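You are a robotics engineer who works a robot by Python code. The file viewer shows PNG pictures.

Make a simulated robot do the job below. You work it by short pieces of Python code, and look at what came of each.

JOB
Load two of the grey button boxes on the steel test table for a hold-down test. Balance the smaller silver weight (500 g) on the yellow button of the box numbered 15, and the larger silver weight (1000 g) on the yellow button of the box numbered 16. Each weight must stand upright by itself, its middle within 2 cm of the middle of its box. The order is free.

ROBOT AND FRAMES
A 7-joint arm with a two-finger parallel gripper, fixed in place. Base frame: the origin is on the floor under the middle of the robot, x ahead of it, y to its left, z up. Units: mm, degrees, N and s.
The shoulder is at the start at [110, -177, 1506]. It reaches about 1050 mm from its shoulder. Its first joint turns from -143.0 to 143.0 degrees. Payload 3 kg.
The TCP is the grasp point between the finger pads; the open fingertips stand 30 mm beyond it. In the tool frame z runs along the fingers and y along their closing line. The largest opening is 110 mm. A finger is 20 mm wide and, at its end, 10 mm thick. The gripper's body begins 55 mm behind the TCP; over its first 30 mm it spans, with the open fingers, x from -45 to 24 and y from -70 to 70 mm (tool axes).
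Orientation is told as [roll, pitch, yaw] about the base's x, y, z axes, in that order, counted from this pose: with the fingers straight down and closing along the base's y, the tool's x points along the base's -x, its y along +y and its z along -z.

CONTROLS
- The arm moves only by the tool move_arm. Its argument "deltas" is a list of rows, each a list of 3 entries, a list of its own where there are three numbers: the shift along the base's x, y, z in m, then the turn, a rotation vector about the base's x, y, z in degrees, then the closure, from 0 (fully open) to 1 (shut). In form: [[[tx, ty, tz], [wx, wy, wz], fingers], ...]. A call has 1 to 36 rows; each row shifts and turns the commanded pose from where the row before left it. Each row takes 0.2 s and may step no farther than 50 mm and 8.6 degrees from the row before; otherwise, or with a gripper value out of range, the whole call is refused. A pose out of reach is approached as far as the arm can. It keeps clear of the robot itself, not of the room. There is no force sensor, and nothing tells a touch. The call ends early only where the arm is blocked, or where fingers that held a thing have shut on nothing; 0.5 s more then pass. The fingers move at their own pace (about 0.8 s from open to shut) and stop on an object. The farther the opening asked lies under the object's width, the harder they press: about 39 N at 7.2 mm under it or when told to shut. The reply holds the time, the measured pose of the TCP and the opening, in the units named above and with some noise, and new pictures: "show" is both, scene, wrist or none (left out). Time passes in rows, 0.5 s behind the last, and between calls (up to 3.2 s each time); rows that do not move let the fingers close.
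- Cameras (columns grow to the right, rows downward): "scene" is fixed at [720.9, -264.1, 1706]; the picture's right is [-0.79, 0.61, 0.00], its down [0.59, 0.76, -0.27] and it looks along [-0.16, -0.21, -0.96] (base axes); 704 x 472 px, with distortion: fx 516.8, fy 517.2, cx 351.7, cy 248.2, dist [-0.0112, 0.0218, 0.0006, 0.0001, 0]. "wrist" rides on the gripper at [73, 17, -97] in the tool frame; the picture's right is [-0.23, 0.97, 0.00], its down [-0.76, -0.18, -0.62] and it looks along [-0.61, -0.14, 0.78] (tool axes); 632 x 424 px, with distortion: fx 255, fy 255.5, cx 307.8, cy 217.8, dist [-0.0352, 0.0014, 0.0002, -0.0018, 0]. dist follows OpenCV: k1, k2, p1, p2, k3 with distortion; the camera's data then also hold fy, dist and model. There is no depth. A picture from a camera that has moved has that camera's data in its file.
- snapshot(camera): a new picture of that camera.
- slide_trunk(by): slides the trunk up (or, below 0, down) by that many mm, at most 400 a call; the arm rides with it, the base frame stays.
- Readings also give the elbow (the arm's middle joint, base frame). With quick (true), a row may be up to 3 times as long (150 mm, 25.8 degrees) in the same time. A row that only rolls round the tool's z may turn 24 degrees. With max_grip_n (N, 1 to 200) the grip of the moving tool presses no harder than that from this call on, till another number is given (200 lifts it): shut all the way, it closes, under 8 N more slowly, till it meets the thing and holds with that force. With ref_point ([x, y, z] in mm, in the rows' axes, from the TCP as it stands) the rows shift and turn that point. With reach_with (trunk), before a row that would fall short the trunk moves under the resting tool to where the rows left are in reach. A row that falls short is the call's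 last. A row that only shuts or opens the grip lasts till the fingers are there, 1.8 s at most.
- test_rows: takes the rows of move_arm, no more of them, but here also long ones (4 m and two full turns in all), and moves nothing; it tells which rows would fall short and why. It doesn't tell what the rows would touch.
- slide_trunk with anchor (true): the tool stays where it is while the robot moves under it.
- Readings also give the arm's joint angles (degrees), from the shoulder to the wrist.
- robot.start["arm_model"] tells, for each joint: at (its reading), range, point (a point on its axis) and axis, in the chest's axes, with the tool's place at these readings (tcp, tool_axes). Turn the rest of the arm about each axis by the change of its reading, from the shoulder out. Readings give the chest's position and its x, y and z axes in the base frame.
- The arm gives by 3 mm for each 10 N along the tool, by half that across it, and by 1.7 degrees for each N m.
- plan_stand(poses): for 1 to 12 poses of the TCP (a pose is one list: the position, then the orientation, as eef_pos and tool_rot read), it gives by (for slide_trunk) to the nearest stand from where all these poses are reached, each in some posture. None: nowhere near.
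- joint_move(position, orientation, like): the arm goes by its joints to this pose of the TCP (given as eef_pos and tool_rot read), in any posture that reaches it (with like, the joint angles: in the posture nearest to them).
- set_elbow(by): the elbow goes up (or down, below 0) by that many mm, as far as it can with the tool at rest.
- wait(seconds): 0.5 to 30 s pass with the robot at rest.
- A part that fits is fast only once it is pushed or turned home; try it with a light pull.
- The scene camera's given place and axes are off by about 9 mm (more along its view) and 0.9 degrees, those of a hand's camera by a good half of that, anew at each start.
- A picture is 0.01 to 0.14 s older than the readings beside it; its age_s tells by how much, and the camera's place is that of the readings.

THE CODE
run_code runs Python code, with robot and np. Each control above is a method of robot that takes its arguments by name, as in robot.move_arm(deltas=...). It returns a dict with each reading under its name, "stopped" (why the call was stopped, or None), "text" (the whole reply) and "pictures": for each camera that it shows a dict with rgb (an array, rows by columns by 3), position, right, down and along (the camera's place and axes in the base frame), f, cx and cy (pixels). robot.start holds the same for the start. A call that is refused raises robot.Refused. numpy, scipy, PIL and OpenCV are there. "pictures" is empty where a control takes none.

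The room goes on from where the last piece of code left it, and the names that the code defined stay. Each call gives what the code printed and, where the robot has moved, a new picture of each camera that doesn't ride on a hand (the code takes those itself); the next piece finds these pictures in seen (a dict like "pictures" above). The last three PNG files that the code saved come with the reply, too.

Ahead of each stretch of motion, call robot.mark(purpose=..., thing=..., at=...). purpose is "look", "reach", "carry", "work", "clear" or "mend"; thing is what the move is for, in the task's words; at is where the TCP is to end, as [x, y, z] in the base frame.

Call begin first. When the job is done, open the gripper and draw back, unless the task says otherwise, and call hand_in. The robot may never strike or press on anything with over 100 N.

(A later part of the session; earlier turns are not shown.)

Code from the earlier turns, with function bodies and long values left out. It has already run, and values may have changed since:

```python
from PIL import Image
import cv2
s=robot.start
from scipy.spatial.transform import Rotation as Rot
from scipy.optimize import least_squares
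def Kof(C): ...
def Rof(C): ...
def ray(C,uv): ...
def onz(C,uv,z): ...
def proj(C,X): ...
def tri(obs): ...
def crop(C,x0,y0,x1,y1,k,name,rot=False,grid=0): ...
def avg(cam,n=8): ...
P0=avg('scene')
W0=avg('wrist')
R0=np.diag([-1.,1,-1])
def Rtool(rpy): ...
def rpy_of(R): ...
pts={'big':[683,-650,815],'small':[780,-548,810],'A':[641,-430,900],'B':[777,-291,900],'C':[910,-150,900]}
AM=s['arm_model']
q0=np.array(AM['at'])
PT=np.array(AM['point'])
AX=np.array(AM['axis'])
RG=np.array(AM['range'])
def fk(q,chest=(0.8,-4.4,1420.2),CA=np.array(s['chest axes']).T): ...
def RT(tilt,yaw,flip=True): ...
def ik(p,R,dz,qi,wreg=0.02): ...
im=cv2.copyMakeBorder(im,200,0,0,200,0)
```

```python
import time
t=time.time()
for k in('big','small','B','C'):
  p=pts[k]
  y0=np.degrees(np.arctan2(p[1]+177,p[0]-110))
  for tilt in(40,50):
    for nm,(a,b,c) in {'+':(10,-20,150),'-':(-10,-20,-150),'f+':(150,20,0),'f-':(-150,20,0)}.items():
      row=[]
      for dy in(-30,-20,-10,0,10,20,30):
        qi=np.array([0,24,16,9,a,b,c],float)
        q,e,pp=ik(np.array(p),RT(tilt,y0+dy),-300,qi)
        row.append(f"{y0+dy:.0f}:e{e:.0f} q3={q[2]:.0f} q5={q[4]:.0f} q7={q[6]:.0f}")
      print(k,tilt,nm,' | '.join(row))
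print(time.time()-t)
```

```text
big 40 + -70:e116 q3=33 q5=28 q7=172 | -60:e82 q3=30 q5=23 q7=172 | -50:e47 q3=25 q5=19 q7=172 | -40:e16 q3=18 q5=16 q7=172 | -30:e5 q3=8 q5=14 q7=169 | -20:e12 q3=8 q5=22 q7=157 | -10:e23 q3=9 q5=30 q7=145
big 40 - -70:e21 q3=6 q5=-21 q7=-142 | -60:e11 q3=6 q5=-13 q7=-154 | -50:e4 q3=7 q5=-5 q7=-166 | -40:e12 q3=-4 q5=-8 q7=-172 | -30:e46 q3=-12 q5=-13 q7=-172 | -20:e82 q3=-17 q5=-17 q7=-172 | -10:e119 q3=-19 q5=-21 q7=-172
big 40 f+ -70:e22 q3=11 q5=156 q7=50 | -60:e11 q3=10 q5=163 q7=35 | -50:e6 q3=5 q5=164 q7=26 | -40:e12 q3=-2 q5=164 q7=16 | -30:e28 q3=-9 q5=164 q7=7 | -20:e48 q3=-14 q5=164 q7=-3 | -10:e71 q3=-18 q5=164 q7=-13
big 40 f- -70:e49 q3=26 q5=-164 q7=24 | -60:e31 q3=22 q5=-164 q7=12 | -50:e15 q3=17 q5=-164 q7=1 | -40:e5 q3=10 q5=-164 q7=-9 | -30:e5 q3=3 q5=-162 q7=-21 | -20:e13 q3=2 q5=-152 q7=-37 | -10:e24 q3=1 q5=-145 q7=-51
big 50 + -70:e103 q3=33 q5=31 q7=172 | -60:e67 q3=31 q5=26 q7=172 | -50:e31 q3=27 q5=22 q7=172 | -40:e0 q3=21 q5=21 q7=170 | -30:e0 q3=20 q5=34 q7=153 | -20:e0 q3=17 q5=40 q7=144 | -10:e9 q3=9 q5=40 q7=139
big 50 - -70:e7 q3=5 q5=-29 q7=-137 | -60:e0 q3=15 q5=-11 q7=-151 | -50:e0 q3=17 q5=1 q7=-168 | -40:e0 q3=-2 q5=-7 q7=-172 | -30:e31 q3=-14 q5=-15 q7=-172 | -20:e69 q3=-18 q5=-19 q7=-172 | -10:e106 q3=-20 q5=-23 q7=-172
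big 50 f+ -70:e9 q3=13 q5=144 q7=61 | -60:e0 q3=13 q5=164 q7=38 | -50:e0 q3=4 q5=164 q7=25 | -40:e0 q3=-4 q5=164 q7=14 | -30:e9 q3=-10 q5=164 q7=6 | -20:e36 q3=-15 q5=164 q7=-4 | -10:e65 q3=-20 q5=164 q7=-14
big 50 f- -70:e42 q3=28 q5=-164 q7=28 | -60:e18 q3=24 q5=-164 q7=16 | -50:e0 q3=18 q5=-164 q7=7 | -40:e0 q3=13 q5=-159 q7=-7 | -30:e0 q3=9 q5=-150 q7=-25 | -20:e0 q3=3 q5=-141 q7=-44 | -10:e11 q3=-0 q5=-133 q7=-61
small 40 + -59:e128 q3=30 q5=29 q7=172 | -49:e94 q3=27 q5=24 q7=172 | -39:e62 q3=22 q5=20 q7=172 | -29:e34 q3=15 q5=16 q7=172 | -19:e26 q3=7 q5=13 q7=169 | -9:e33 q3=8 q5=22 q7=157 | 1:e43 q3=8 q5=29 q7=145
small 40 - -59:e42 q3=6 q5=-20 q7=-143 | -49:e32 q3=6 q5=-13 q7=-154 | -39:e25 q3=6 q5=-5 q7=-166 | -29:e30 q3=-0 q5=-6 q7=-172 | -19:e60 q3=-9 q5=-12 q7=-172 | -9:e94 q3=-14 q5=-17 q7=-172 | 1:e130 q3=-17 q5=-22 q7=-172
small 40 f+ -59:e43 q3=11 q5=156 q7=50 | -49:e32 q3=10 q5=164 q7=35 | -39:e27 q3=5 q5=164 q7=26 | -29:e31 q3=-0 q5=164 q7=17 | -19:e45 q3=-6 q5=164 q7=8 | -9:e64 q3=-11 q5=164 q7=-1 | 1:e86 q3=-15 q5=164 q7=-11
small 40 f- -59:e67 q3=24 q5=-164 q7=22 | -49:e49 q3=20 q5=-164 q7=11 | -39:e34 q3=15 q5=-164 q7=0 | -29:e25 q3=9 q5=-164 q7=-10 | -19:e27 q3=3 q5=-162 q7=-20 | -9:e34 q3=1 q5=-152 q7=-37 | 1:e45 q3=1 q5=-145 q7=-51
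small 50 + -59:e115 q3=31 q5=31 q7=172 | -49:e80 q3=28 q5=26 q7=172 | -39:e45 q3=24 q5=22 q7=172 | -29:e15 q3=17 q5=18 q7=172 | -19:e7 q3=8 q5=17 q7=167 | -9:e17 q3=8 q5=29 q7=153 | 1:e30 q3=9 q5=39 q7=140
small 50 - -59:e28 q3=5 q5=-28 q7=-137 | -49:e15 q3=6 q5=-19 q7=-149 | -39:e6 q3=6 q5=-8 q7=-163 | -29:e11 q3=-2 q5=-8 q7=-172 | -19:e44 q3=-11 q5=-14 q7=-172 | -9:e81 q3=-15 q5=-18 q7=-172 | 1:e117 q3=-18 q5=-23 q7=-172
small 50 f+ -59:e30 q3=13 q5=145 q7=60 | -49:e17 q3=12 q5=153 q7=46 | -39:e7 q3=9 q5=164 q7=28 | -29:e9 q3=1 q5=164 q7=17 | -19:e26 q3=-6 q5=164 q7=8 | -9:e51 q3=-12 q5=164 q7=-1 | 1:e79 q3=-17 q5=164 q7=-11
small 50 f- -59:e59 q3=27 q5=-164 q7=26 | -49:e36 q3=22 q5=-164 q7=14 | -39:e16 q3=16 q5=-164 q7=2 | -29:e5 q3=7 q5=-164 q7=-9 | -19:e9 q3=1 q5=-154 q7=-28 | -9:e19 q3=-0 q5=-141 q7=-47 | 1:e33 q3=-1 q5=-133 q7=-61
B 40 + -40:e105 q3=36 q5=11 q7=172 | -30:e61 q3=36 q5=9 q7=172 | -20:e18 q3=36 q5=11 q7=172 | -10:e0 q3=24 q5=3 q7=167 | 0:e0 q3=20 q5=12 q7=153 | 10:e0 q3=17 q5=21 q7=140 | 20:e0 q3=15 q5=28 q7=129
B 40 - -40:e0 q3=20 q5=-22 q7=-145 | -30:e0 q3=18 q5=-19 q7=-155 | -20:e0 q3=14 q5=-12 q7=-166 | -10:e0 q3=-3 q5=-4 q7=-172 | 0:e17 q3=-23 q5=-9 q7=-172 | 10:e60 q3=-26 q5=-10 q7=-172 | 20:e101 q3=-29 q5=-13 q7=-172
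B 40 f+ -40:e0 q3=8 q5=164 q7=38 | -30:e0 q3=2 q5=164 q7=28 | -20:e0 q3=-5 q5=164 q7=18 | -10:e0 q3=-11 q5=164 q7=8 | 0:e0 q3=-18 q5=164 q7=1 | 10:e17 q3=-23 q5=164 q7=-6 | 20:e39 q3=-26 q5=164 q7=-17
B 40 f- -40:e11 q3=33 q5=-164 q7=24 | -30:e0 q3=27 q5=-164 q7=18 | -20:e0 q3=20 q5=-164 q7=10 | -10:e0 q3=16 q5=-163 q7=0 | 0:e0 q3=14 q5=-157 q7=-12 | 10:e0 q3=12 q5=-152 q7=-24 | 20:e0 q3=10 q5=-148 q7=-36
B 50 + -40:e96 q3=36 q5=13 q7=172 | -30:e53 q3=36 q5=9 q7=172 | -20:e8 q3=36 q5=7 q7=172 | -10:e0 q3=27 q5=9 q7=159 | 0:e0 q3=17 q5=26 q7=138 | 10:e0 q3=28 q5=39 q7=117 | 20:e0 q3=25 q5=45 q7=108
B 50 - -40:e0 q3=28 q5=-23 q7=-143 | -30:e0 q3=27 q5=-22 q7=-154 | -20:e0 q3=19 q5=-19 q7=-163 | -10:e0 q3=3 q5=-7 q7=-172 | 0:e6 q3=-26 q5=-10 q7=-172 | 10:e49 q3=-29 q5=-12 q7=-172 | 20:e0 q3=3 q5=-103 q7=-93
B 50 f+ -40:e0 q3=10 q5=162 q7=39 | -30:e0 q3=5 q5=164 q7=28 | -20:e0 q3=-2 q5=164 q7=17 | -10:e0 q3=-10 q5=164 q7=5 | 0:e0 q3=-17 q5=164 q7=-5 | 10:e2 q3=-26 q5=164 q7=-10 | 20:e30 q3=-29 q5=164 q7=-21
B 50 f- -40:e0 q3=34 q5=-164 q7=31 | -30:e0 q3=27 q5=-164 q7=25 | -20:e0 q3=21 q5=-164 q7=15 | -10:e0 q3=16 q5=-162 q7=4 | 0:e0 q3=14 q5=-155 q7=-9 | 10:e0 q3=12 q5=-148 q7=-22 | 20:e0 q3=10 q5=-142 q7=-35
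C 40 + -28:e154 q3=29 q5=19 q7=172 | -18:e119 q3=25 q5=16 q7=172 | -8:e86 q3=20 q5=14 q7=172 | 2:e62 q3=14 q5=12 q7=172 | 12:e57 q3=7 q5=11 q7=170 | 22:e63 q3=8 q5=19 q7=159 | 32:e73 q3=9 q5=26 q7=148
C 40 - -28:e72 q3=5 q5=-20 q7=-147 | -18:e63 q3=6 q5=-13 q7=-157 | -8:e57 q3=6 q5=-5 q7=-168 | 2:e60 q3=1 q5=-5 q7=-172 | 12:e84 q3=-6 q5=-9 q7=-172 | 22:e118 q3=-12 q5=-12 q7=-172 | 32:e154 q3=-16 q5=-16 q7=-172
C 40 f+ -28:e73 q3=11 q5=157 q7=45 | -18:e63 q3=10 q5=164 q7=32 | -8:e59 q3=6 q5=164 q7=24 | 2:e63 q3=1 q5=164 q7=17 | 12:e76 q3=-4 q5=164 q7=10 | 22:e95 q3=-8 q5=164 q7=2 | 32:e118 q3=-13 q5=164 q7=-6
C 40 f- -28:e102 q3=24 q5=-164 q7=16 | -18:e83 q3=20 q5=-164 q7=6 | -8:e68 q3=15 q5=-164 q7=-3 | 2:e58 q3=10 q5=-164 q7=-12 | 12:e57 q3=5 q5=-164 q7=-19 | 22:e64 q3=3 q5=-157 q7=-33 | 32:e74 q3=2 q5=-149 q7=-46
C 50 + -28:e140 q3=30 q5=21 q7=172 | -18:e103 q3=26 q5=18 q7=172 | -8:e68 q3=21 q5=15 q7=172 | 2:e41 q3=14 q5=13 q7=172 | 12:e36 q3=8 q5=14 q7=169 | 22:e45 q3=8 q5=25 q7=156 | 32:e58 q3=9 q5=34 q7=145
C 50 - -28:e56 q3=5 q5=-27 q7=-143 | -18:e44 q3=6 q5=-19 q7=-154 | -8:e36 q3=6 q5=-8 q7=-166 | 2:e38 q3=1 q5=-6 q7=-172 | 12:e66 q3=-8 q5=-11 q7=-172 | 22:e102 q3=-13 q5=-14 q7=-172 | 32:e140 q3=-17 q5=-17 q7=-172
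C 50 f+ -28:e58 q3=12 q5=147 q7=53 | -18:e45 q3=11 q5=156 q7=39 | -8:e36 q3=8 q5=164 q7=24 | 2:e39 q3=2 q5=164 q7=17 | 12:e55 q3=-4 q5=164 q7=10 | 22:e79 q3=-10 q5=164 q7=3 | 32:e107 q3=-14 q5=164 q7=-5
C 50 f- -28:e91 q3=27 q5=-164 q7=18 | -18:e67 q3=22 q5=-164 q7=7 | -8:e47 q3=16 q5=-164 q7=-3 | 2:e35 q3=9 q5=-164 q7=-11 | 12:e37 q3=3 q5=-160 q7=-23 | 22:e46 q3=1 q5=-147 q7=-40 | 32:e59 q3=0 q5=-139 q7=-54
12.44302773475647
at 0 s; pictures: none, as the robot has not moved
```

```python
Ls=65.15
def rx(a): c,s_=np.cos(a),np.sin(a);return np.array([[1,0,0],[0,c,-s_],[0,s_,c]])
def ry(a): c,s_=np.cos(a),np.sin(a);return np.array([[c,0,s_],[0,1,0],[-s_,0,c]])
def rz(a): c,s_=np.cos(a),np.sin(a);return np.array([[c,-s_,0],[s_,c,0],[0,0,1]])
CH=[(0,rz,-1,85)]+[(1,ry,-1,Ls)]*3+[(2,rx,-1,Ls)]*2+[(3,ry,-1,Ls)]*4+[(4,rz,-1,59.2)]+[(5,ry,-1,Ls)]*2+[(5,ry,-1,60)]+[(6,rz,-1,135)]
Rfix=np.eye(3)
def fk(q,dz=0):
    q=np.radians(q);R=np.eye(3);p=np.array([109.42,-177.52,1505.31+dz]);pp=[p]
    for j,f,sg,l in CH:
        R=R@f(sg*q[j]);p=p-R[:,2]*l;pp.append(p)
    return np.array(pp),R@Rfix
pp,R=fk(q0);print(pp,R)
Rfix=np.round(R.T@R0);print(Rfix)
NH=np.array([1,3,2,4,1,3,1.])
def ik(p,R,dz,qi,wreg=0.02):
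    qi=np.array(qi,float)
    def f(q):
        pp,Rq=fk(q,dz)
        return np.r_[pp[-1]-p,Rot.from_matrix(Rq@R.T).as_rotvec()*300,wreg*(q-qi)*NH]
    r=least_squares(f,np.clip(qi,RG[:,0]+.1,RG[:,1]-.1),bounds=(RG[:,0],RG[:,1]))
    return r.x,np.linalg.norm(r.fun[:6]),fk(r.x,dz)[0]
for k in('big','small','A','B','C'):
  p=pts[k]
  y0=np.degrees(np.arctan2(p[1]+177,p[0]-110))
  for tilt in(35,45):
    for nm,(a,b,c) in {'+':(10,-20,150),'-':(-10,-20,-150)}.items():
      row=[]
      for dy in((-0,10,20,30) if nm=='+' else (0,-10,-20,-30)):
        qi=np.array([-y0,20,0,5,a,b,c],float)
        q,e,pp=ik(np.array(p),RT(tilt,y0+dy),-330,qi)
        row.append(f"{y0+dy:.0f}:e{e:.0f} {q.round().astype(int).tolist()} z{pp[4:11,2].min():.0f}")
      print(k,tilt,nm,' | '.join(row))
```

```text
[[ 109.42 -177.52 1505.31]
 [ 109.42 -177.52 1420.31]
 [ 122.45 -182.69 1356.68]
 [ 147.89 -192.77 1297.56]
 [ 184.55 -207.31 1245.71]
 [ 200.54 -254.24 1203.44]
 [ 189.93 -316.21 1186.37]
 [ 194.15 -381.07 1181.81]
 [ 212.8  -442.93 1190.17]
 [ 244.21 -496.19 1210.7 ]
 [ 285.52 -536.03 1241.53]
 [ 323.06 -572.23 1269.55]
 [ 369.03 -616.64 1256.95]
 [ 398.78 -645.45 1206.66]
 [ 398.78 -645.56 1146.66]
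 [ 398.79 -645.81 1011.66]] [[ 1. -0. -0.]
 [ 0.  1.  0.]
 [ 0. -0.  1.]]
[[-1.  0. -0.]
 [ 0.  1.  0.]
 [ 0.  0. -1.]]
big 35 + -40:e0 [-6, 23, 33, 9, 27, -27, 172] z928 | -30:e0 [22, 20, 18, 16, 28, -31, 172] z881 | -20:e0 [44, 20, 1, 18, 15, -33, 161] z873 | -10:e0 [48, 21, 0, 16, 20, -33, 151] z884
big 35 - -40:e0 [84, 23, -33, 9, -28, -27, -172] z927 | -50:e0 [56, 20, -17, 17, -27, -31, -172] z880 | -60:e0 [35, 20, -1, 18, -16, -33, -161] z873 | -70:e0 [31, 21, 0, 16, -21, -33, -151] z884
big 45 + -40:e13 [-10, 20, 36, 9, 37, -23, 172] z909 | -30:e0 [43, 17, 0, 21, 9, -30, 170] z833 | -20:e0 [47, 18, 0, 20, 19, -31, 161] z840 | -10:e0 [50, 19, -1, 18, 26, -31, 150] z852
big 45 - -40:e13 [89, 20, -36, 9, -37, -23, -172] z909 | -50:e0 [36, 17, 0, 21, -10, -30, -170] z833 | -60:e0 [32, 18, 0, 20, -19, -31, -161] z840 | -70:e0 [28, 19, 1, 18, -26, -31, -150] z852
small 35 + -29:e0 [-8, 24, 27, 9, 21, -26, 172] z933 | -19:e0 [29, 21, 2, 16, 9, -31, 170] z885 | -9:e0 [33, 22, 1, 15, 15, -31, 160] z892 | 1:e0 [38, 23, -1, 13, 20, -31, 149] z906
small 35 - -29:e0 [66, 24, -27, 9, -21, -26, -172] z933 | -39:e0 [29, 21, -2, 16, -9, -31, -170] z885 | -49:e0 [25, 22, -1, 15, -15, -31, -159] z892 | -59:e0 [20, 23, 1, 13, -20, -31, -149] z906
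small 45 + -29:e0 [-19, 21, 34, 8, 33, -22, 172] z912 | -19:e0 [32, 19, 0, 19, 10, -28, 170] z848 | -9:e0 [36, 19, 0, 17, 18, -29, 159] z856 | 1:e0 [40, 20, -2, 16, 25, -29, 148] z870
small 45 - -29:e0 [76, 21, -34, 8, -33, -22, -172] z911 | -39:e0 [26, 19, 0, 19, -10, -28, -170] z848 | -49:e0 [22, 19, 0, 17, -18, -29, -159] z856 | -59:e0 [17, 20, 2, 16, -25, -29, -148] z870
A 35 + -25:e99 [-17, 24, 36, 15, 33, -39, 172] z940 | -15:e80 [-4, 20, 36, 19, 57, -39, 172] z913 | -5:e52 [5, 18, 36, 21, 74, -37, 172] z896 | 5:e18 [11, 17, 36, 23, 84, -36, 172] z887
A 35 - -25:e98 [67, 23, -36, 16, -33, -39, -172] z940 | -35:e80 [55, 20, -36, 19, -57, -39, -172] z913 | -45:e52 [45, 18, -36, 21, -74, -37, -172] z896 | -55:e18 [40, 17, -36, 23, -84, -36, -172] z887
A 45 + -25:e0 [26, 14, -22, 33, -51, -39, 148] z839 | -15:e46 [32, 11, -2, 33, 10, -39, 172] z780 | -5:e37 [38, 13, 2, 32, 33, -39, 172] z793 | 5:e16 [40, 15, 7, 30, 52, -39, 172] z815
A 45 - -25:e0 [25, 14, 22, 33, 51, -39, -148] z839 | -35:e46 [19, 11, 2, 33, -10, -39, -172] z780 | -45:e37 [13, 13, -2, 32, -34, -39, -172] z793 | -55:e16 [11, 15, -7, 30, -52, -39, -172] z815
B 35 + -10:e34 [-36, 24, 36, 13, 29, -34, 172] z944 | 0:e16 [-27, 21, 36, 16, 47, -35, 172] z916 | 10:e5 [6, 20, 14, 23, 38, -39, 172] z880 | 20:e0 [7, 20, 14, 22, 44, -39, 164] z887
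B 35 - -10:e33 [56, 24, -36, 13, -29, -34, -172] z943 | -20:e16 [47, 21, -36, 16, -48, -35, -172] z916 | -30:e5 [14, 20, -14, 23, -38, -39, -172] z881 | -40:e0 [12, 20, -14, 22, -44, -39, -164] z887
B 45 + -10:e0 [14, 17, -9, 27, -15, -38, 172] z836 | 0:e0 [16, 17, -3, 27, 7, -39, 172] z834 | 10:e0 [18, 17, 1, 26, 24, -38, 169] z840 | 20:e0 [21, 18, 1, 25, 33, -38, 162] z849
B 45 - -10:e0 [5, 17, 9, 27, 15, -38, -172] z836 | -20:e0 [4, 17, 3, 27, -7, -38, -172] z834 | -30:e0 [1, 17, -1, 26, -24, -38, -169] z840 | -40:e0 [-2, 18, -1, 25, -34, -38, -161] z850
C 35 + 2:e0 [-26, 29, 16, 7, 6, -27, 172] z995 | 12:e0 [-4, 27, 3, 10, 9, -30, 169] z969 | 22:e0 [2, 28, 1, 9, 14, -30, 158] z979 | 32:e0 [5, 30, 0, 6, 20, -28, 147] z1002
C 35 - 2:e0 [21, 29, -16, 7, -6, -27, -172] z995 | -8:e0 [0, 27, -3, 10, -9, -30, -169] z969 | -18:e0 [-5, 28, -1, 9, -14, -30, -158] z979 | -28:e0 [-9, 30, 0, 6, -20, -28, -147] z1002
C 45 + 2:e0 [-35, 26, 24, 10, 17, -25, 172] z955 | 12:e0 [-1, 24, 2, 15, 11, -29, 170] z919 | 22:e0 [4, 24, 0, 14, 18, -29, 160] z929 | 32:e0 [9, 26, -2, 11, 25, -28, 148] z949
C 45 - 2:e0 [31, 26, -24, 10, -17, -25, -172] z955 | -8:e0 [-3, 24, -2, 15, -11, -29, -170] z919 | -18:e0 [-8, 24, 0, 14, -18, -29, -160] z929 | -28:e0 [-13, 26, 2, 11, -25, -28, -148] z949
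at 0 s; pictures: none, as the robot has not moved
```

```python
ZT=780.
c0=onz(P0,(499,152),ZT);c1=onz(P0,(483,470),ZT);c2=onz(P0,(0,94),ZT)
eV=(c1-c0)/np.linalg.norm(c1-c0);eU=(c2-c0)/np.linalg.norm(c2-c0);print(c0,eU,eV)
BOX=[np.array([641,-430,857.]),np.array([777,-291,857.]),np.array([910,-150,857.])]
def dist_env(X):
    X=np.atleast_2d(X);d=X-c0
    dt=np.sqrt(np.minimum(d@eU,0)**2+np.minimum(d@eV,0)**2+np.maximum(d[:,2],0)**2)
    db=[np.sqrt(np.maximum(abs((X-b)@eU)-53,0)**2+np.maximum(abs((X-b)@eV)-40,0)**2+np.maximum(X[:,2]-b[2]-10,0)**2) for b in BOX]
    return dt,np.min(db,0)
def clr(pp):
    X=np.concatenate([pp[:15],(pp[:14]+pp[1:15])/2]);a,b=dist_env(X);return min(a.min(),b.min())
for dz in(-120,-170,-220,-270):
 for tilt in(25,35,45):
  print('dz',dz,'tilt',tilt)
  for k in('big','small','A','B','C'):
      p=pts[k];y0=np.degrees(np.arctan2(p[1]+177,p[0]-110))
      row=[]
      for dy in(-15,-30):
        qi=np.array([-y0,20,0,5,-10,-20,-150],float)
        q,e,pp=ik(np.array(p),RT(tilt,y0+dy),dz,qi)
        row.append(f"{y0+dy:.0f}:e{e:.0f} {q.round().astype(int).tolist()} c{clr(pp):.0f}")
      print('   ',k,' | '.join(row))
```

```text
[ 217.01 -444.39  780.  ] [ 0.71 -0.71  0.  ] [0.7  0.71 0.  ]
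dz -120 tilt 25
    big -55:e0 [39, 21, -2, 7, -10, -22, -160] c129 | -70:e0 [35, 24, 0, 2, -16, -20, -139] c124
    small -44:e10 [27, 25, 0, 0, -10, -17, -158] c92 | -59:e19 [25, 25, -1, 0, -17, -18, -138] c89
    A -40:e0 [23, 10, -3, 28, -15, -39, -170] c155 | -55:e0 [21, 11, -6, 27, -28, -39, -159] c155
    B -25:e0 [8, 15, -2, 20, -10, -34, -166] c155 | -40:e0 [6, 16, -3, 19, -18, -34, -151] c155
    C -13:e18 [-4, 28, 0, 0, -9, -19, -160] c157 | -28:e26 [-6, 28, -1, 0, -16, -20, -141] c159
dz -120 tilt 35
    big -55:e0 [36, 17, -1, 11, -13, -21, -159] c110 | -70:e0 [30, 19, 1, 8, -21, -21, -138] c101
    small -44:e0 [26, 20, -1, 6, -14, -18, -156] c74 | -59:e2 [23, 25, -1, 0, -29, -15, -128] c75
    A -40:e0 [20, 8, -1, 29, -14, -36, -167] c146 | -55:e0 [17, 9, -5, 28, -32, -35, -157] c145
    B -25:e0 [6, 13, -1, 22, -12, -31, -165] c145 | -40:e0 [3, 14, -2, 21, -24, -32, -150] c146
    C -13:e0 [-4, 24, -1, 5, -13, -20, -158] c144 | -28:e7 [-7, 28, -1, 0, -25, -18, -133] c147
dz -120 tilt 45
    big -55:e0 [34, 15, 1, 13, -16, -19, -156] c91 | -70:e0 [27, 17, 2, 10, -29, -20, -132] c78
    small -44:e0 [23, 17, 1, 10, -18, -16, -153] c51 | -59:e0 [17, 20, 2, 5, -34, -16, -126] c53
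    A -40:e0 [18, 6, 0, 30, -16, -31, -165] c135 | -55:e0 [14, 7, -4, 28, -36, -32, -154] c135
    B -25:e0 [3, 11, 0, 24, -15, -28, -163] c134 | -40:e0 [0, 12, -1, 22, -30, -29, -147] c135
    C -13:e0 [-6, 20, 0, 10, -16, -19, -157] c132 | -28:e0 [-12, 23, 1, 5, -31, -19, -132] c134
dz -170 tilt 25
    big -55:e0 [39, 21, -2, 10, -10, -26, -162] c129 | -70:e0 [34, 22, 0, 8, -14, -26, -144] c124
    small -44:e0 [28, 25, -1, 4, -9, -21, -160] c97 | -59:e6 [25, 27, -1, 0, -16, -20, -139] c95
    A -40:e26 [23, 11, -6, 28, -22, -39, -172] c138 | -55:e0 [26, 12, -15, 27, -47, -39, -168] c155
    B -25:e0 [8, 16, -2, 21, -11, -37, -167] c155 | -40:e0 [6, 17, -3, 20, -20, -37, -153] c155
    C -13:e10 [-4, 30, 0, 0, -8, -21, -160] c156 | -28:e19 [-6, 30, -1, 0, -15, -22, -142] c157
dz -170 tilt 35
    big -55:e0 [37, 17, -1, 14, -12, -25, -161] c110 | -70:e0 [31, 19, 1, 12, -20, -25, -142] c101
    small -44:e0 [26, 19, -1, 10, -13, -22, -160] c74 | -59:e0 [20, 22, 1, 7, -21, -22, -139] c76
    A -40:e0 [19, 9, -1, 31, -16, -39, -170] c144 | -55:e0 [16, 10, -5, 29, -35, -38, -161] c145
    B -25:e0 [5, 14, -1, 24, -13, -34, -167] c145 | -40:e0 [3, 15, -2, 22, -25, -34, -153] c146
    C -13:e0 [-4, 24, -1, 8, -12, -23, -160] c144 | -28:e0 [-8, 27, 0, 3, -22, -21, -138] c145
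dz -170 tilt 45
    big -55:e0 [34, 15, 0, 16, -15, -22, -159] c91 | -70:e0 [28, 16, 2, 14, -27, -23, -138] c78
    small -44:e0 [24, 17, 0, 13, -16, -20, -157] c51 | -59:e0 [17, 19, 2, 10, -28, -20, -135] c53
    A -40:e0 [18, 7, -1, 32, -17, -35, -168] c135 | -55:e0 [13, 8, -4, 30, -38, -34, -159] c135
    B -25:e0 [3, 12, 0, 25, -15, -31, -165] c134 | -40:e0 [0, 13, -2, 23, -30, -31, -151] c135
    C -13:e0 [-6, 20, 0, 12, -15, -22, -160] c132 | -28:e0 [-13, 23, 2, 8, -27, -22, -138] c134
dz -220 tilt 25
    big -55:e0 [39, 21, -2, 12, -10, -29, -163] c129 | -70:e0 [34, 22, 0, 11, -14, -29, -147] c124
    small -44:e0 [29, 24, -2, 8, -9, -26, -162] c97 | -59:e0 [24, 26, 0, 4, -15, -25, -143] c98
    A -40:e53 [23, 13, -8, 27, -29, -39, -172] c123 | -55:e3 [45, 13, -36, 23, -77, -35, -172] c155
    B -25:e0 [35, 18, -27, 18, -44, -35, -172] c155 | -40:e0 [6, 19, -3, 21, -21, -39, -155] c155
    C -13:e6 [-4, 31, 0, 0, -8, -23, -161] c155 | -28:e15 [-6, 31, -1, 0, -15, -24, -143] c155
dz -220 tilt 35
    big -55:e0 [36, 18, -1, 16, -12, -28, -163] c110 | -70:e0 [31, 19, 0, 14, -20, -28, -145] c101
    small -44:e0 [26, 20, -1, 13, -12, -25, -162] c74 | -59:e0 [20, 21, 1, 10, -20, -25, -143] c76
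    A -40:e22 [19, 10, -3, 31, -21, -39, -172] c109 | -55:e0 [17, 12, -10, 29, -46, -39, -169] c137
    B -25:e0 [5, 15, -1, 24, -14, -37, -168] c145 | -40:e0 [2, 16, -2, 23, -27, -37, -156] c146
    C -13:e0 [-4, 25, -2, 9, -12, -26, -162] c144 | -28:e0 [-9, 27, 0, 5, -21, -25, -143] c145
dz -220 tilt 45
    big -55:e0 [34, 15, 0, 18, -14, -25, -161] c91 | -70:e0 [28, 17, 1, 16, -26, -26, -143] c78
    small -44:e0 [24, 17, 0, 15, -15, -23, -160] c51 | -59:e0 [17, 19, 2, 13, -26, -24, -140] c53
    A -40:e0 [17, 9, -1, 33, -19, -37, -171] c103 | -55:e0 [12, 10, -4, 31, -41, -37, -163] c118
    B -25:e0 [3, 13, 0, 26, -15, -33, -167] c129 | -40:e0 [-1, 14, -2, 24, -31, -33, -155] c135
    C -13:e0 [-6, 21, 0, 13, -15, -25, -162] c132 | -28:e0 [-13, 23, 2, 10, -26, -25, -143] c134
dz -270 tilt 25
    big -55:e0 [40, 22, -2, 14, -10, -32, -164] c129 | -70:e0 [34, 23, 0, 12, -14, -32, -148] c124
    small -44:e0 [29, 24, -2, 10, -9, -29, -163] c97 | -59:e0 [24, 26, 0, 7, -14, -28, -146] c98
    A -40:e50 [55, 18, -36, 19, -61, -39, -172] c162 | -55:e5 [45, 16, -36, 23, -77, -38, -172] c155
    B -25:e0 [34, 20, -26, 18, -42, -37, -172] c155 | -40:e0 [21, 20, -18, 19, -40, -39, -158] c155
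    C -13:e5 [-4, 33, 0, 0, -8, -24, -162] c155 | -28:e14 [-6, 33, -1, 0, -14, -25, -144] c154
dz -270 tilt 35
    big -55:e0 [36, 19, -1, 17, -12, -30, -165] c110 | -70:e0 [31, 20, 0, 15, -20, -31, -148] c101
    small -44:e0 [26, 20, -1, 14, -12, -28, -163] c74 | -59:e0 [20, 22, 1, 12, -20, -28, -146] c76
    A -40:e48 [18, 12, -3, 31, -24, -39, -172] c75 | -55:e14 [19, 14, -14, 28, -56, -39, -172] c120
    B -25:e0 [5, 17, -1, 25, -15, -39, -170] c127 | -40:e0 [2, 18, -2, 23, -28, -39, -158] c141
    C -13:e0 [-3, 26, -2, 10, -12, -28, -163] c144 | -28:e0 [-9, 28, 0, 6, -20, -27, -145] c145
dz -270 tilt 45
    big -55:e0 [34, 16, 0, 19, -14, -28, -163] c91 | -70:e0 [29, 17, 1, 17, -26, -28, -146] c78
    small -44:e0 [24, 17, 0, 17, -14, -26, -162] c51 | -59:e0 [17, 19, 2, 14, -25, -26, -144] c53
    A -40:e13 [16, 10, 0, 33, -20, -39, -172] c68 | -55:e0 [11, 12, -4, 31, -44, -39, -168] c89
    B -25:e0 [3, 15, 0, 27, -16, -36, -169] c102 | -40:e0 [-1, 16, -2, 25, -32, -35, -158] c119
    C -13:e0 [-6, 22, -1, 14, -15, -27, -163] c132 | -28:e0 [-13, 24, 2, 11, -25, -27, -146] c134
at 0 s; pictures: none, as the robot has not moved
```

```python
from scipy.spatial.transform import Slerp
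from scipy.interpolate import CubicSpline,PchipInterpolator
cam_t=np.array([73,17,-97.]);cam_R=R0.T@Rof(W0)
def vcam(p,R):
    C=dict(W0);C['position']=np.array(p)+R@cam_t;M=R@cam_R;C['right'],C['down'],C['along']=M.T;return C
def bez(P,t):
    P=[np.array(p,float) for p in P]
    while len(P)>1: P=[a*(1-t)+b*t for a,b in zip(P[:-1],P[1:])]
    return P[0]
def path(ctrl,Ra,Rb,ga,gb=None,step=40,astep=7,rspan=(0,1),gspan=(0,1),ease=0.6,n=None):
    gb=ga if gb is None else gb
    T=np.linspace(0,1,400);X=np.array([bez(ctrl,t) for t in T]);S=np.r_[0,np.cumsum(np.linalg.norm(np.diff(X,axis=0),axis=1))]
    rv=Rot.from_matrix(Rb@Ra.T).as_rotvec(degrees=True)
    if n is None: n=int(np.ceil(max(S[-1]/step,np.linalg.norm(rv)/astep/(rspan[1]-rspan[0]),1)*(1+ease*.5)))
    u=np.linspace(0,1,n+1);u=(1-ease)*u+ease*(3*u**2-2*u**3)
    Xs=np.array([np.interp(u*S[-1],S,X[:,i]) for i in range(3)]).T
    ur=np.clip((u-rspan[0])/(rspan[1]-rspan[0]),0,1);ug=np.clip((u-gspan[0])/(gspan[1]-gspan[0]),0,1)
    rows=[[((Xs[i+1]-Xs[i])/1000).tolist(),(rv*(ur[i+1]-ur[i])).tolist(),float(ga+(gb-ga)*ug[i+1])] for i in range(n)]
    poses=[(Xs[i],Rot.from_rotvec(rv*ur[i],degrees=True).as_matrix()@Ra) for i in range(1,n+1)]
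    return rows,poses
def simul(poses,q,dz,every=3):
    for i,(p,R) in enumerate(poses):
        q,e,pp=ik(p,R,dz,q)
        tips=np.array([p+R@np.array([x,y,z]) for x,z in((10,30),(-10,30),(-45,-55),(-45,-85)) for y in(-70,0,70)])
        a,b=dist_env(tips)
        if i%every==0 or i==len(poses)-1 or e>1: print(i,p.round(),q.round(),'e%.0f arm%.0f hand%.0f'%(e,clr(pp),min(a.min(),b.min())))
    return q
lab=[b-53*eU-[0,0,40] for b in BOX]
for tilt in(50,60):
  for dv in(-100,-60,-20):
    for du in(-110,-140):
      R=RT(tilt,-45);p=lab[1]+du*eU+dv*eV;p[2]=885
      C=vcam(p,R);q,e,pp=ik(p,R,0,[5,10,0,25,-30,-30,-150])
      print(tilt,dv,du,p.round(),proj(C,lab).round().tolist(),[round(np.linalg.norm(proj(C,l+[0,0,15])-proj(C,l))) for l in lab],q.round(),round(e),round(clr(pp)))
```

```text
50 -100 -110 [ 591. -247.  885.] [[418.0, 74.0], [194.0, 131.0], [26.0, 182.0]] [15, 14, 19] [ -12.   -0.   -2.   28.  -45.  -26. -128.] 0 192
50 -100 -140 [ 570. -226.  885.] [[408.0, 44.0], [192.0, 102.0], [28.0, 155.0]] [17, 15, 19] [ -16.   -1.   -3.   28.  -48.  -27. -126.] 0 192
50 -60 -110 [ 620. -219.  885.] [[469.0, 62.0], [235.0, 120.0], [56.0, 173.0]] [18, 13, 18] [ -15.    2.   -2.   26.  -47.  -27. -125.] 0 192
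50 -60 -140 [ 598. -197.  885.] [[458.0, 32.0], [233.0, 91.0], [58.0, 146.0]] [19, 14, 18] [ -19.    1.   -3.   27.  -49.  -28. -123.] 0 192
50 -20 -110 [ 648. -190.  885.] [[522.0, 50.0], [279.0, 109.0], [88.0, 164.0]] [21, 12, 17] [ -17.    4.   -2.   24.  -48.  -27. -121.] 0 192
50 -20 -140 [ 626. -169.  885.] [[509.0, 20.0], [275.0, 79.0], [90.0, 136.0]] [21, 14, 17] [ -21.    3.   -3.   24.  -50.  -28. -119.] 0 192
60 -100 -110 [ 591. -247.  885.] [[416.0, 103.0], [206.0, 154.0], [43.0, 198.0]] [15, 13, 17] [ -17.   -1.   -0.   26.  -54.  -24. -116.] 0 173
60 -100 -140 [ 570. -226.  885.] [[407.0, 78.0], [207.0, 129.0], [51.0, 175.0]] [15, 14, 16] [ -21.   -2.   -1.   27.  -57.  -25. -114.] 0 174
60 -60 -110 [ 620. -219.  885.] [[465.0, 92.0], [245.0, 144.0], [73.0, 191.0]] [17, 13, 16] [ -20.    1.   -0.   24.  -55.  -25. -113.] 0 173
60 -60 -140 [ 598. -197.  885.] [[452.0, 67.0], [245.0, 119.0], [79.0, 167.0]] [17, 13, 16] [ -24.    1.   -1.   25.  -58.  -26. -111.] 0 174
60 -20 -110 [ 648. -190.  885.] [[514.0, 81.0], [287.0, 134.0], [104.0, 183.0]] [19, 12, 16] [ -23.    3.   -0.   22.  -56.  -25. -109.] 0 173
60 -20 -140 [ 626. -169.  885.] [[499.0, 57.0], [284.0, 109.0], [110.0, 158.0]] [19, 13, 15] [ -26.    3.   -1.   23.  -58.  -26. -108.] 0 174
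at 0 s; pictures: none, as the robot has not moved
```

```python
cur_p=np.array(s['eef_pos']);cur_R=R0.copy()
pL=np.array([605,-212,895.]);RL=RT(50,-45)
rows,poses=path([cur_p,[440,-330,1020],pL],cur_R,RL,0,astep=7.5)
print(len(rows),max(np.linalg.norm(r[1]) for r in rows))
qL=simul(poses,q0,0)
print(robot.test_rows(deltas=rows))
```

```text
25 7.246801013646562
0 [ 402. -639. 1010.] [ 21.  12.  36.  18.  60. -39. -44.] e3 arm364 hand199
1 [ 403. -626. 1011.] [ 23.  11.  36.  20.  63. -39. -42.] e4 arm363 hand197
2 [ 405. -611. 1011.] [ 25.  10.  36.  22.  65. -39. -40.] e6 arm362 hand196
3 [ 408. -594. 1011.] [ 27.   9.  36.  24.  67. -39. -39.] e7 arm357 hand193
4 [ 412. -575. 1011.] [ 29.   9.  36.  26.  68. -39. -38.] e7 arm344 hand191
5 [ 416. -555. 1010.] [ 30.   8.  36.  28.  69. -39. -37.] e8 arm331 hand188
6 [ 420. -533. 1009.] [ 31.   7.  36.  29.  69. -39. -37.] e10 arm319 hand185
7 [ 426. -510. 1007.] [ 31.   7.  36.  31.  69. -39. -36.] e11 arm307 hand181
8 [ 432. -486. 1005.] [ 31.   6.  36.  33.  68. -39. -37.] e13 arm297 hand177
9 [ 440. -461. 1002.] [ 30.   5.  36.  34.  66. -39. -38.] e16 arm289 hand170
10 [ 448. -436.  998.] [ 28.   5.  36.  35.  63. -39. -39.] e18 arm283 hand148
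11 [ 458. -412.  994.] [ 25.   4.  36.  36.  60. -39. -41.] e21 arm278 hand130
12 [ 468. -388.  988.] [ 20.   3.  36.  37.  55. -39. -44.] e22 arm275 hand117
13 [ 479. -364.  982.] [ 15.   2.  36.  37.  51. -39. -47.] e23 arm273 hand113
14 [ 491. -342.  975.] [  8.   1.  36.  36.  46. -39. -50.] e22 arm274 hand110
15 [ 504. -321.  967.] [  1.   1.  36.  36.  41. -39. -53.] e18 arm274 hand108
16 [ 517. -301.  958.] [ -6.  -0.  36.  35.  37. -39. -57.] e13 arm274 hand109
17 [ 530. -284.  949.] [-14.  -0.  36.  34.  34. -39. -60.] e6 arm266 hand112
18 [ 544. -268.  940.] [-20.  -1.  36.  33.  31. -39. -63.] e0 arm256 hand113
21 [ 580. -232.  914.] [-36.  -2.  36.  29.  24. -35. -72.] e0 arm224 hand97
24 [ 605. -212.  895.] [-46.  -3.  35.  26.  20. -33. -79.] e0 arm202 hand88
{'stopped': None, 'text': 'would fall short: row 6, 10, 13 (row 6: joint 3, 6 at its end (1 is at the shoulder); short by 11.0 mm and 3.0 degrees; another posture of the arm reaches the last pose; with reach_with the robot looks for a place from which the rows are in reach)', 'would fall short': 'row 6, 10, 13 (row 6: joint 3, 6 at its end (1 is at the shoulder); short by 11.0 mm and 3.0 degrees; another posture of the arm reaches the last pose; with reach_with the robot looks for a place from which the rows are in reach)', 'pictures': {}}
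at 0 s; pictures: scene
```

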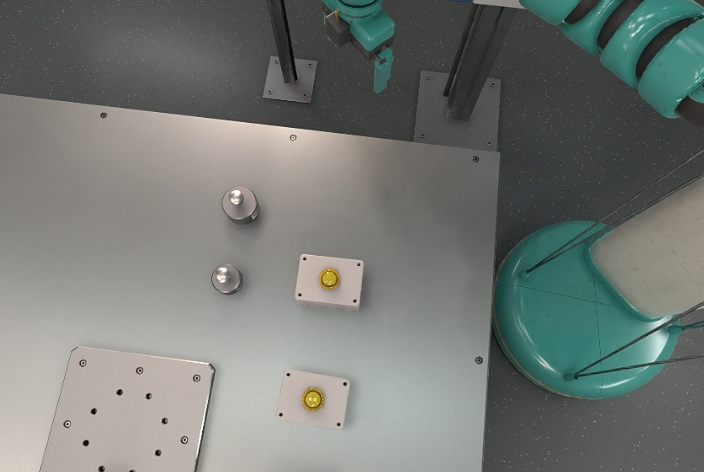

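```python
def handclr(p,R):
    tips=np.array([p+R@np.array([x,y,z]) for x,z in((10,30),(-10,30),(-45,-55),(-45,-85),(90,-90)) for y in(-70,0,70)])
    a,b=dist_env(tips);return min(a.min(),b.min())
qT,e,pp=ik(pL,RL,0,[-17,1,0,26,-48,-27,-124]);print(qT,e)
jp=[]
for t in np.linspace(0,1,13):
    pp,R=fk(q0+(qT-q0)*t);jp.append((pp[-1],R))
    print(round(t,2),pp[-1].round(),R[:,2],round(clr(pp)),round(handclr(pp[-1],R)))
```

```text
[ -17.56    1.15   -1.66   27.04  -46.14  -28.01 -124.79] 0.0009222339820008766
0.0 [ 399. -646. 1012.] [ 0. -0. -1.] 367 202
0.08 [ 434. -627.  979.] [-0.05 -0.08 -1.  ] 333 163
0.17 [ 468. -603.  950.] [-0.08 -0.16 -0.98] 282 131
0.25 [ 501. -574.  925.] [-0.07 -0.25 -0.97] 229 103
0.33 [ 533. -540.  904.] [-0.04 -0.33 -0.94] 183 81
0.42 [ 561. -501.  888.] [ 0.01 -0.4  -0.92] 148 45
0.5 [ 585. -459.  877.] [ 0.08 -0.45 -0.89] 131 0
0.58 [ 604. -413.  870.] [ 0.17 -0.49 -0.85] 128 0
0.67 [ 617. -368.  868.] [ 0.25 -0.52 -0.82] 139 0
0.75 [ 623. -323.  870.] [ 0.33 -0.53 -0.78] 166 18
0.83 [ 623. -281.  875.] [ 0.41 -0.54 -0.73] 194 18
0.92 [ 616. -243.  884.] [ 0.48 -0.54 -0.69] 197 58
1.0 [ 605. -212.  895.] [ 0.54 -0.54 -0.64] 202 88
at 0 s; pictures: none, as the robot has not moved
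```

```python
def rows_from(poses,p,R,g):
    rows=[]
    g=np.broadcast_to(g,(len(poses),))
    for (pn,Rn),gi in zip(poses,g):
        rows.append([((np.array(pn)-p)/1000).tolist(),Rot.from_matrix(Rn@R.T).as_rotvec(degrees=True).tolist(),float(gi)]);p,R=np.array(pn),Rn
    return rows
def Rgen(tilt,az,spin): return rz(np.radians(az))@ry(np.radians(-tilt))@rz(np.radians(spin))@R0
print(Rgen(0,-45,45),Rgen(50,-45,180)-RL)
n=24
_,ps=path([cur_p,[490,-380,990],pL],cur_R,RL,0,n=n)
u=np.linspace(0,1,n+1)[1:];ue=.5*u+.5*(3*u**2-2*u**3)
poses=[(p,Rgen(50*(1-(1-a)**1.8),-45,45+135*a)) for (p,_),a in zip(ps,ue)]
rows=rows_from(poses,cur_p,cur_R,0)
print(max(np.linalg.norm(r[1]) for r in rows))
qL=simul(poses,q0,0)
print(robot.test_rows(deltas=rows)['text'])
# rest of plan (trunk -130 emulated by +130 in z)
rest=[([690,-380,960],RT(35,-48)),([780,-548,1000],RT(30,-45)),([780,-548,945],RT(30,-45)),([780,-548,1060],RT(30,-45)),([777,-291,1060],RT(30,-35)),([910,-150,1020],RT(30,-15)),([683,-650,1050],RT(30,-55)),([683,-650,945],RT(30,-55)),([641,-430,1030],RT(30,-45))]
print(robot.test_rows(deltas=rows+rows_from(rest,pL,RL,0))['text'])
```

```text
[[-1. -0.  0.]
 [ 0.  1.  0.]
 [ 0.  0. -1.]] [[ 0. -0.  0.]
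 [-0. -0.  0.]
 [ 0. -0. -0.]]
7.578157079359432
0 [ 404. -639. 1009.] [ 23.  11.  36.  18.  62. -39. -44.] e0 arm364 hand197
3 [ 418. -596. 1005.] [ 32.   8.  36.  25.  72. -36. -40.] e0 arm358 hand184
6 [ 441. -536.  998.] [ 38.   6.  36.  31.  71. -33. -41.] e0 arm318 hand165
9 [ 469. -466.  986.] [ 37.   3.  36.  35.  60. -31. -44.] e0 arm281 hand137
12 [ 501. -394.  968.] [ 24.   0.  36.  37.  43. -31. -49.] e0 arm261 hand97
15 [ 535. -327.  947.] [  2.  -2.  36.  35.  29. -32. -56.] e0 arm259 hand93
18 [ 568. -270.  924.] [-22.  -3.  36.  31.  22. -33. -64.] e0 arm234 hand94
21 [ 594. -229.  904.] [-39.  -3.  35.  28.  20. -33. -74.] e0 arm212 hand91
23 [ 605. -212.  895.] [-46.  -2.  35.  26.  19. -33. -80.] e0 arm202 hand88
would fall short: row 13 (row 13: joint 3, 4 at its end (1 is at the shoulder); short by 28.0 mm and 8.0 degrees; another posture of the arm reaches the last pose; with reach_with the robot looks for a place from which the rows are in reach)
would fall short: row 13, 14, 30 (row 13: joint 3, 4 at its end (1 is at the shoulder); short by 28.0 mm and 8.0 degrees; another posture of the arm reaches the last pose; with reach_with the robot looks for a place from which the rows are in reach)
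at 0 s; pictures: scene
```

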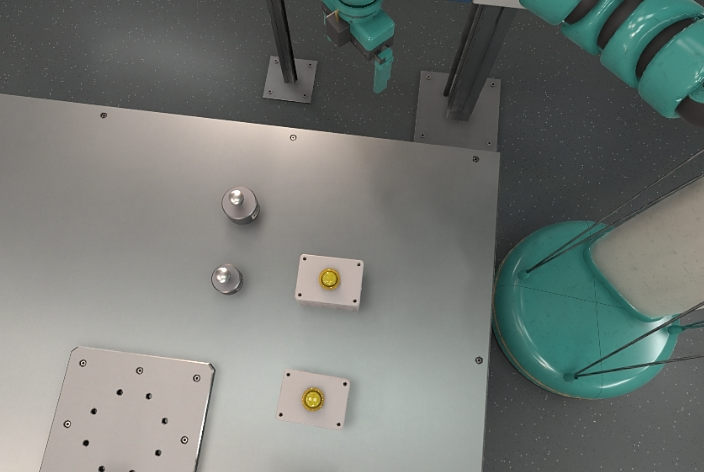

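```python
cands={}
for nm,ct,az0 in [('a',[550,-420,1000],-45),('b',[550,-420,1000],-60),('c',[500,-400,950],-60),('d',[590,-450,1020],-60)]:
    _,ps=path([cur_p,ct,pL],cur_R,RL,0,n=n)
    poses=[(p,Rgen(50*(1-(1-a)**1.5),az0+(-45-az0)*a,-az0+(180+az0)*a)) for (p,_),a in zip(ps,ue)]
    rows=rows_from(poses,cur_p,cur_R,0);cands[nm]=(rows,poses)
    print(nm,max(np.linalg.norm(r[1]) for r in rows),min(handclr(*x) for x in poses))
    print(robot.test_rows(deltas=rows+rows_from(rest,pL,RL,0))['text'])
```

```text
a 7.569248406979099 75.72962225580997
would fall short: row 30, 33 (row 30: the arm can't take that pose from this posture; short by 12.0 mm and 1.0 degrees; another posture of the arm reaches the last pose; with reach_with the robot looks for a place from which the rows are in reach)
b 7.483032870565584 75.46165249066442
would fall short: row 30, 33 (row 30: the arm can't take that pose from this posture; short by 12.0 mm and 1.0 degrees; another posture of the arm reaches the last pose; with reach_with the robot looks for a place from which the rows are in reach)
c 7.483032870565584 73.12555530697982
would fall short: row 30 (row 30: the arm can't take that pose from this posture; short by 12.0 mm and 1.0 degrees; another posture of the arm reaches the last pose; with reach_with the robot looks for a place from which the rows are in reach)
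d 7.483032870565584 69.26040240831493
would fall short: row 30 (row 30: the arm can't take that pose from this posture; short by 12.0 mm and 1.0 degrees; another posture of the arm reaches the last pose; with reach_with the robot looks for a place from which the rows are in reach)
at 0 s; pictures: scene
```

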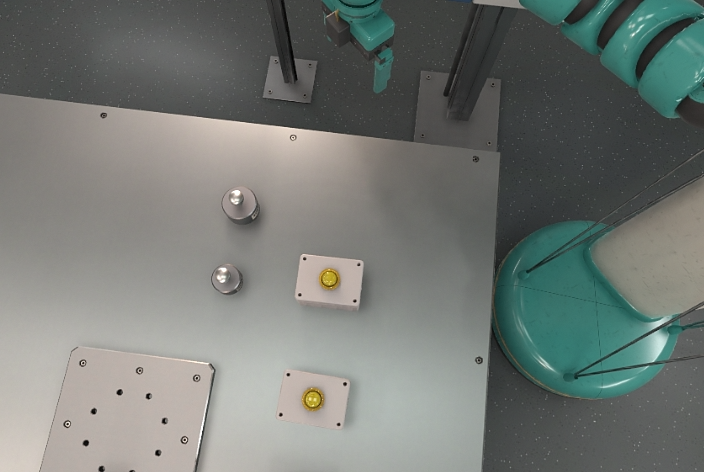

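```python
LOG=[]
def go(poses,g,**kw):
    global cur_p,cur_R,last
    rows=rows_from(poses,cur_p,cur_R,g)
    r=robot.move_arm(deltas=rows,**kw);last=r
    cur_p,cur_R=np.array(poses[-1][0],float),poses[-1][1]
    print(r['text']);print('stopped',r['stopped'],'| err',np.array(r['eef_pos'])-cur_p,Rot.from_matrix(Rtool(r['tool_rot'])@cur_R.T).as_rotvec(degrees=True))
    LOG.append(r);return r
robot.mark(purpose='look',thing='numbers on the grey button boxes',at=pL.tolist())
r=go(cands['c'][1],0)
W1=avg('wrist');P1=avg('scene',4);r1=r
Image.fromarray(W1['rgb']).resize((1264,848),Image.LANCZOS).save('w.png')
```

```text
clock: 5.9
eef_pos: [602.5, -211.3, 895.6]
tool_rot: [-0.4, 49.7, 134.8]
width: 109.7
joint angles: [-40.1, -1.6, 29.4, 27.0, 8.8, -33.6, -86.5]
elbow: [318.1, -237.1, 1067.8]
joints allow a turn about the tool's z of: [310.0, -90.0]
trunk travel left (down, up): [-813.0, 77.0]
chest position: [2.6, -1.9, 1420.6]
chest axes: [[1.0, 0.0, -0.0012], [0.0, 1.0, 0.0015], [0.0012, -0.0015, 1.0]]
stopped None | err [-2.5  0.7  0.6] [0.39 0.03 0.11]
at 6 s; pictures: scene, w.png
```

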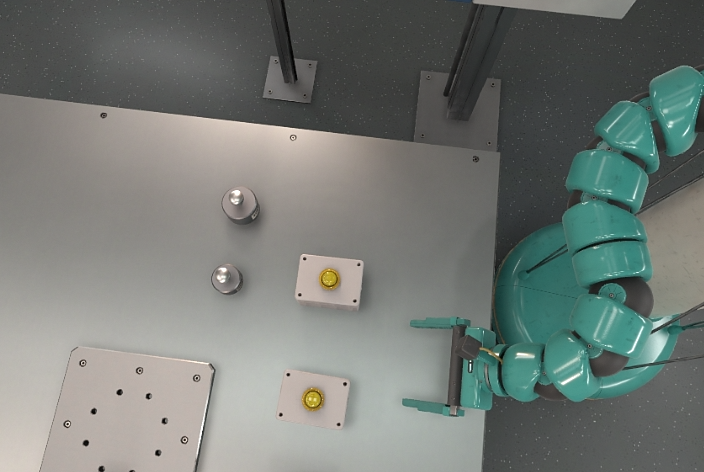

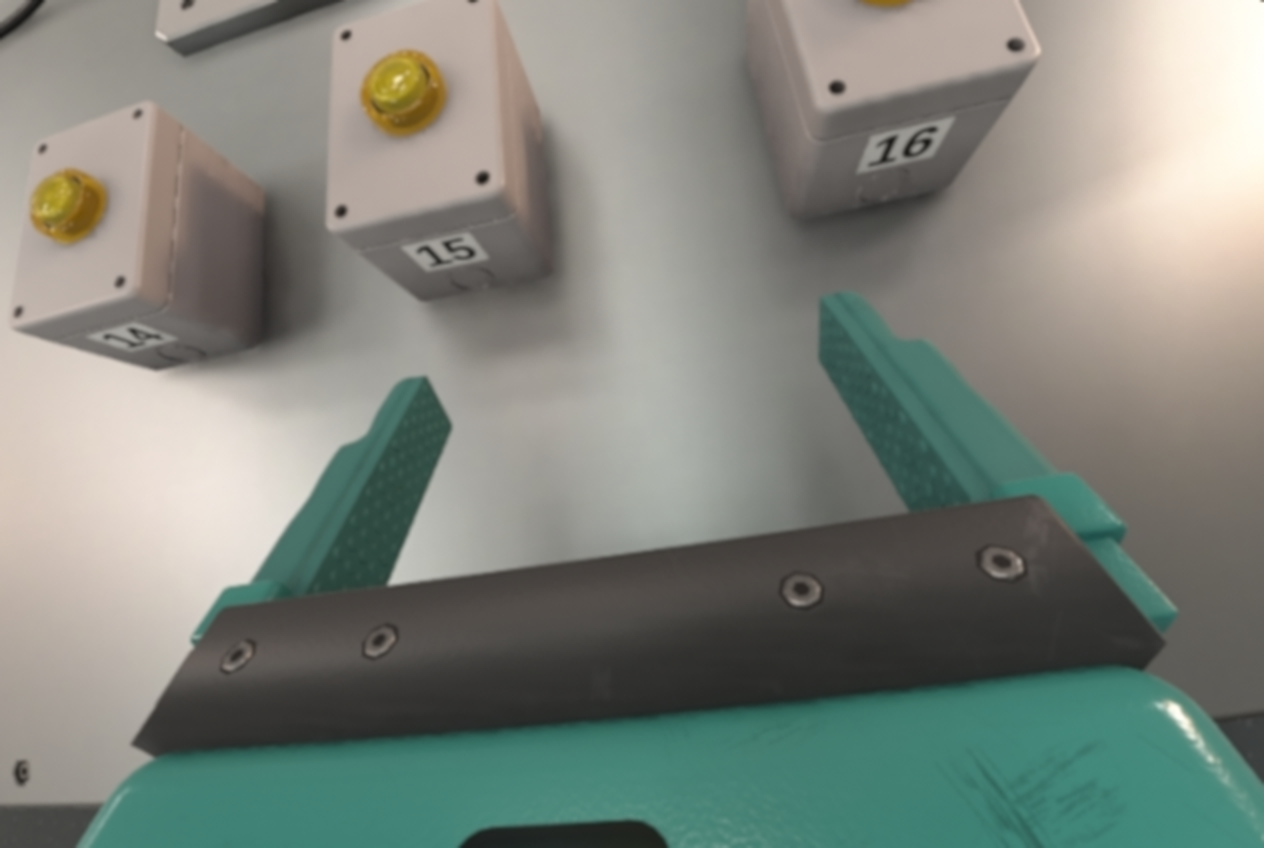

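```python
crop(W1,160,0,280,120,8,'a.png',grid=10)
def multi(items,name):
    ims=[]
    for (C,x0,y0,x1,y1,k) in items:
        crop(C,x0,y0,x1,y1,k,'_t.bmp',grid=10);ims.append(np.array(Image.open('_t.bmp')))
    h=max(i.shape[0] for i in ims)
    Image.fromarray(np.concatenate([np.pad(i,((0,h-i.shape[0]),(0,4),(0,0))) for i in ims],1)).save(name)
multi([(W1,170,175,240,255,9),(W1,395,135,465,215,9)],'b.png')
crop(P1,390,305,510,425,8,'c.png',grid=10)
```

```text
at 6 s; pictures: a.png, b.png, c.png
```

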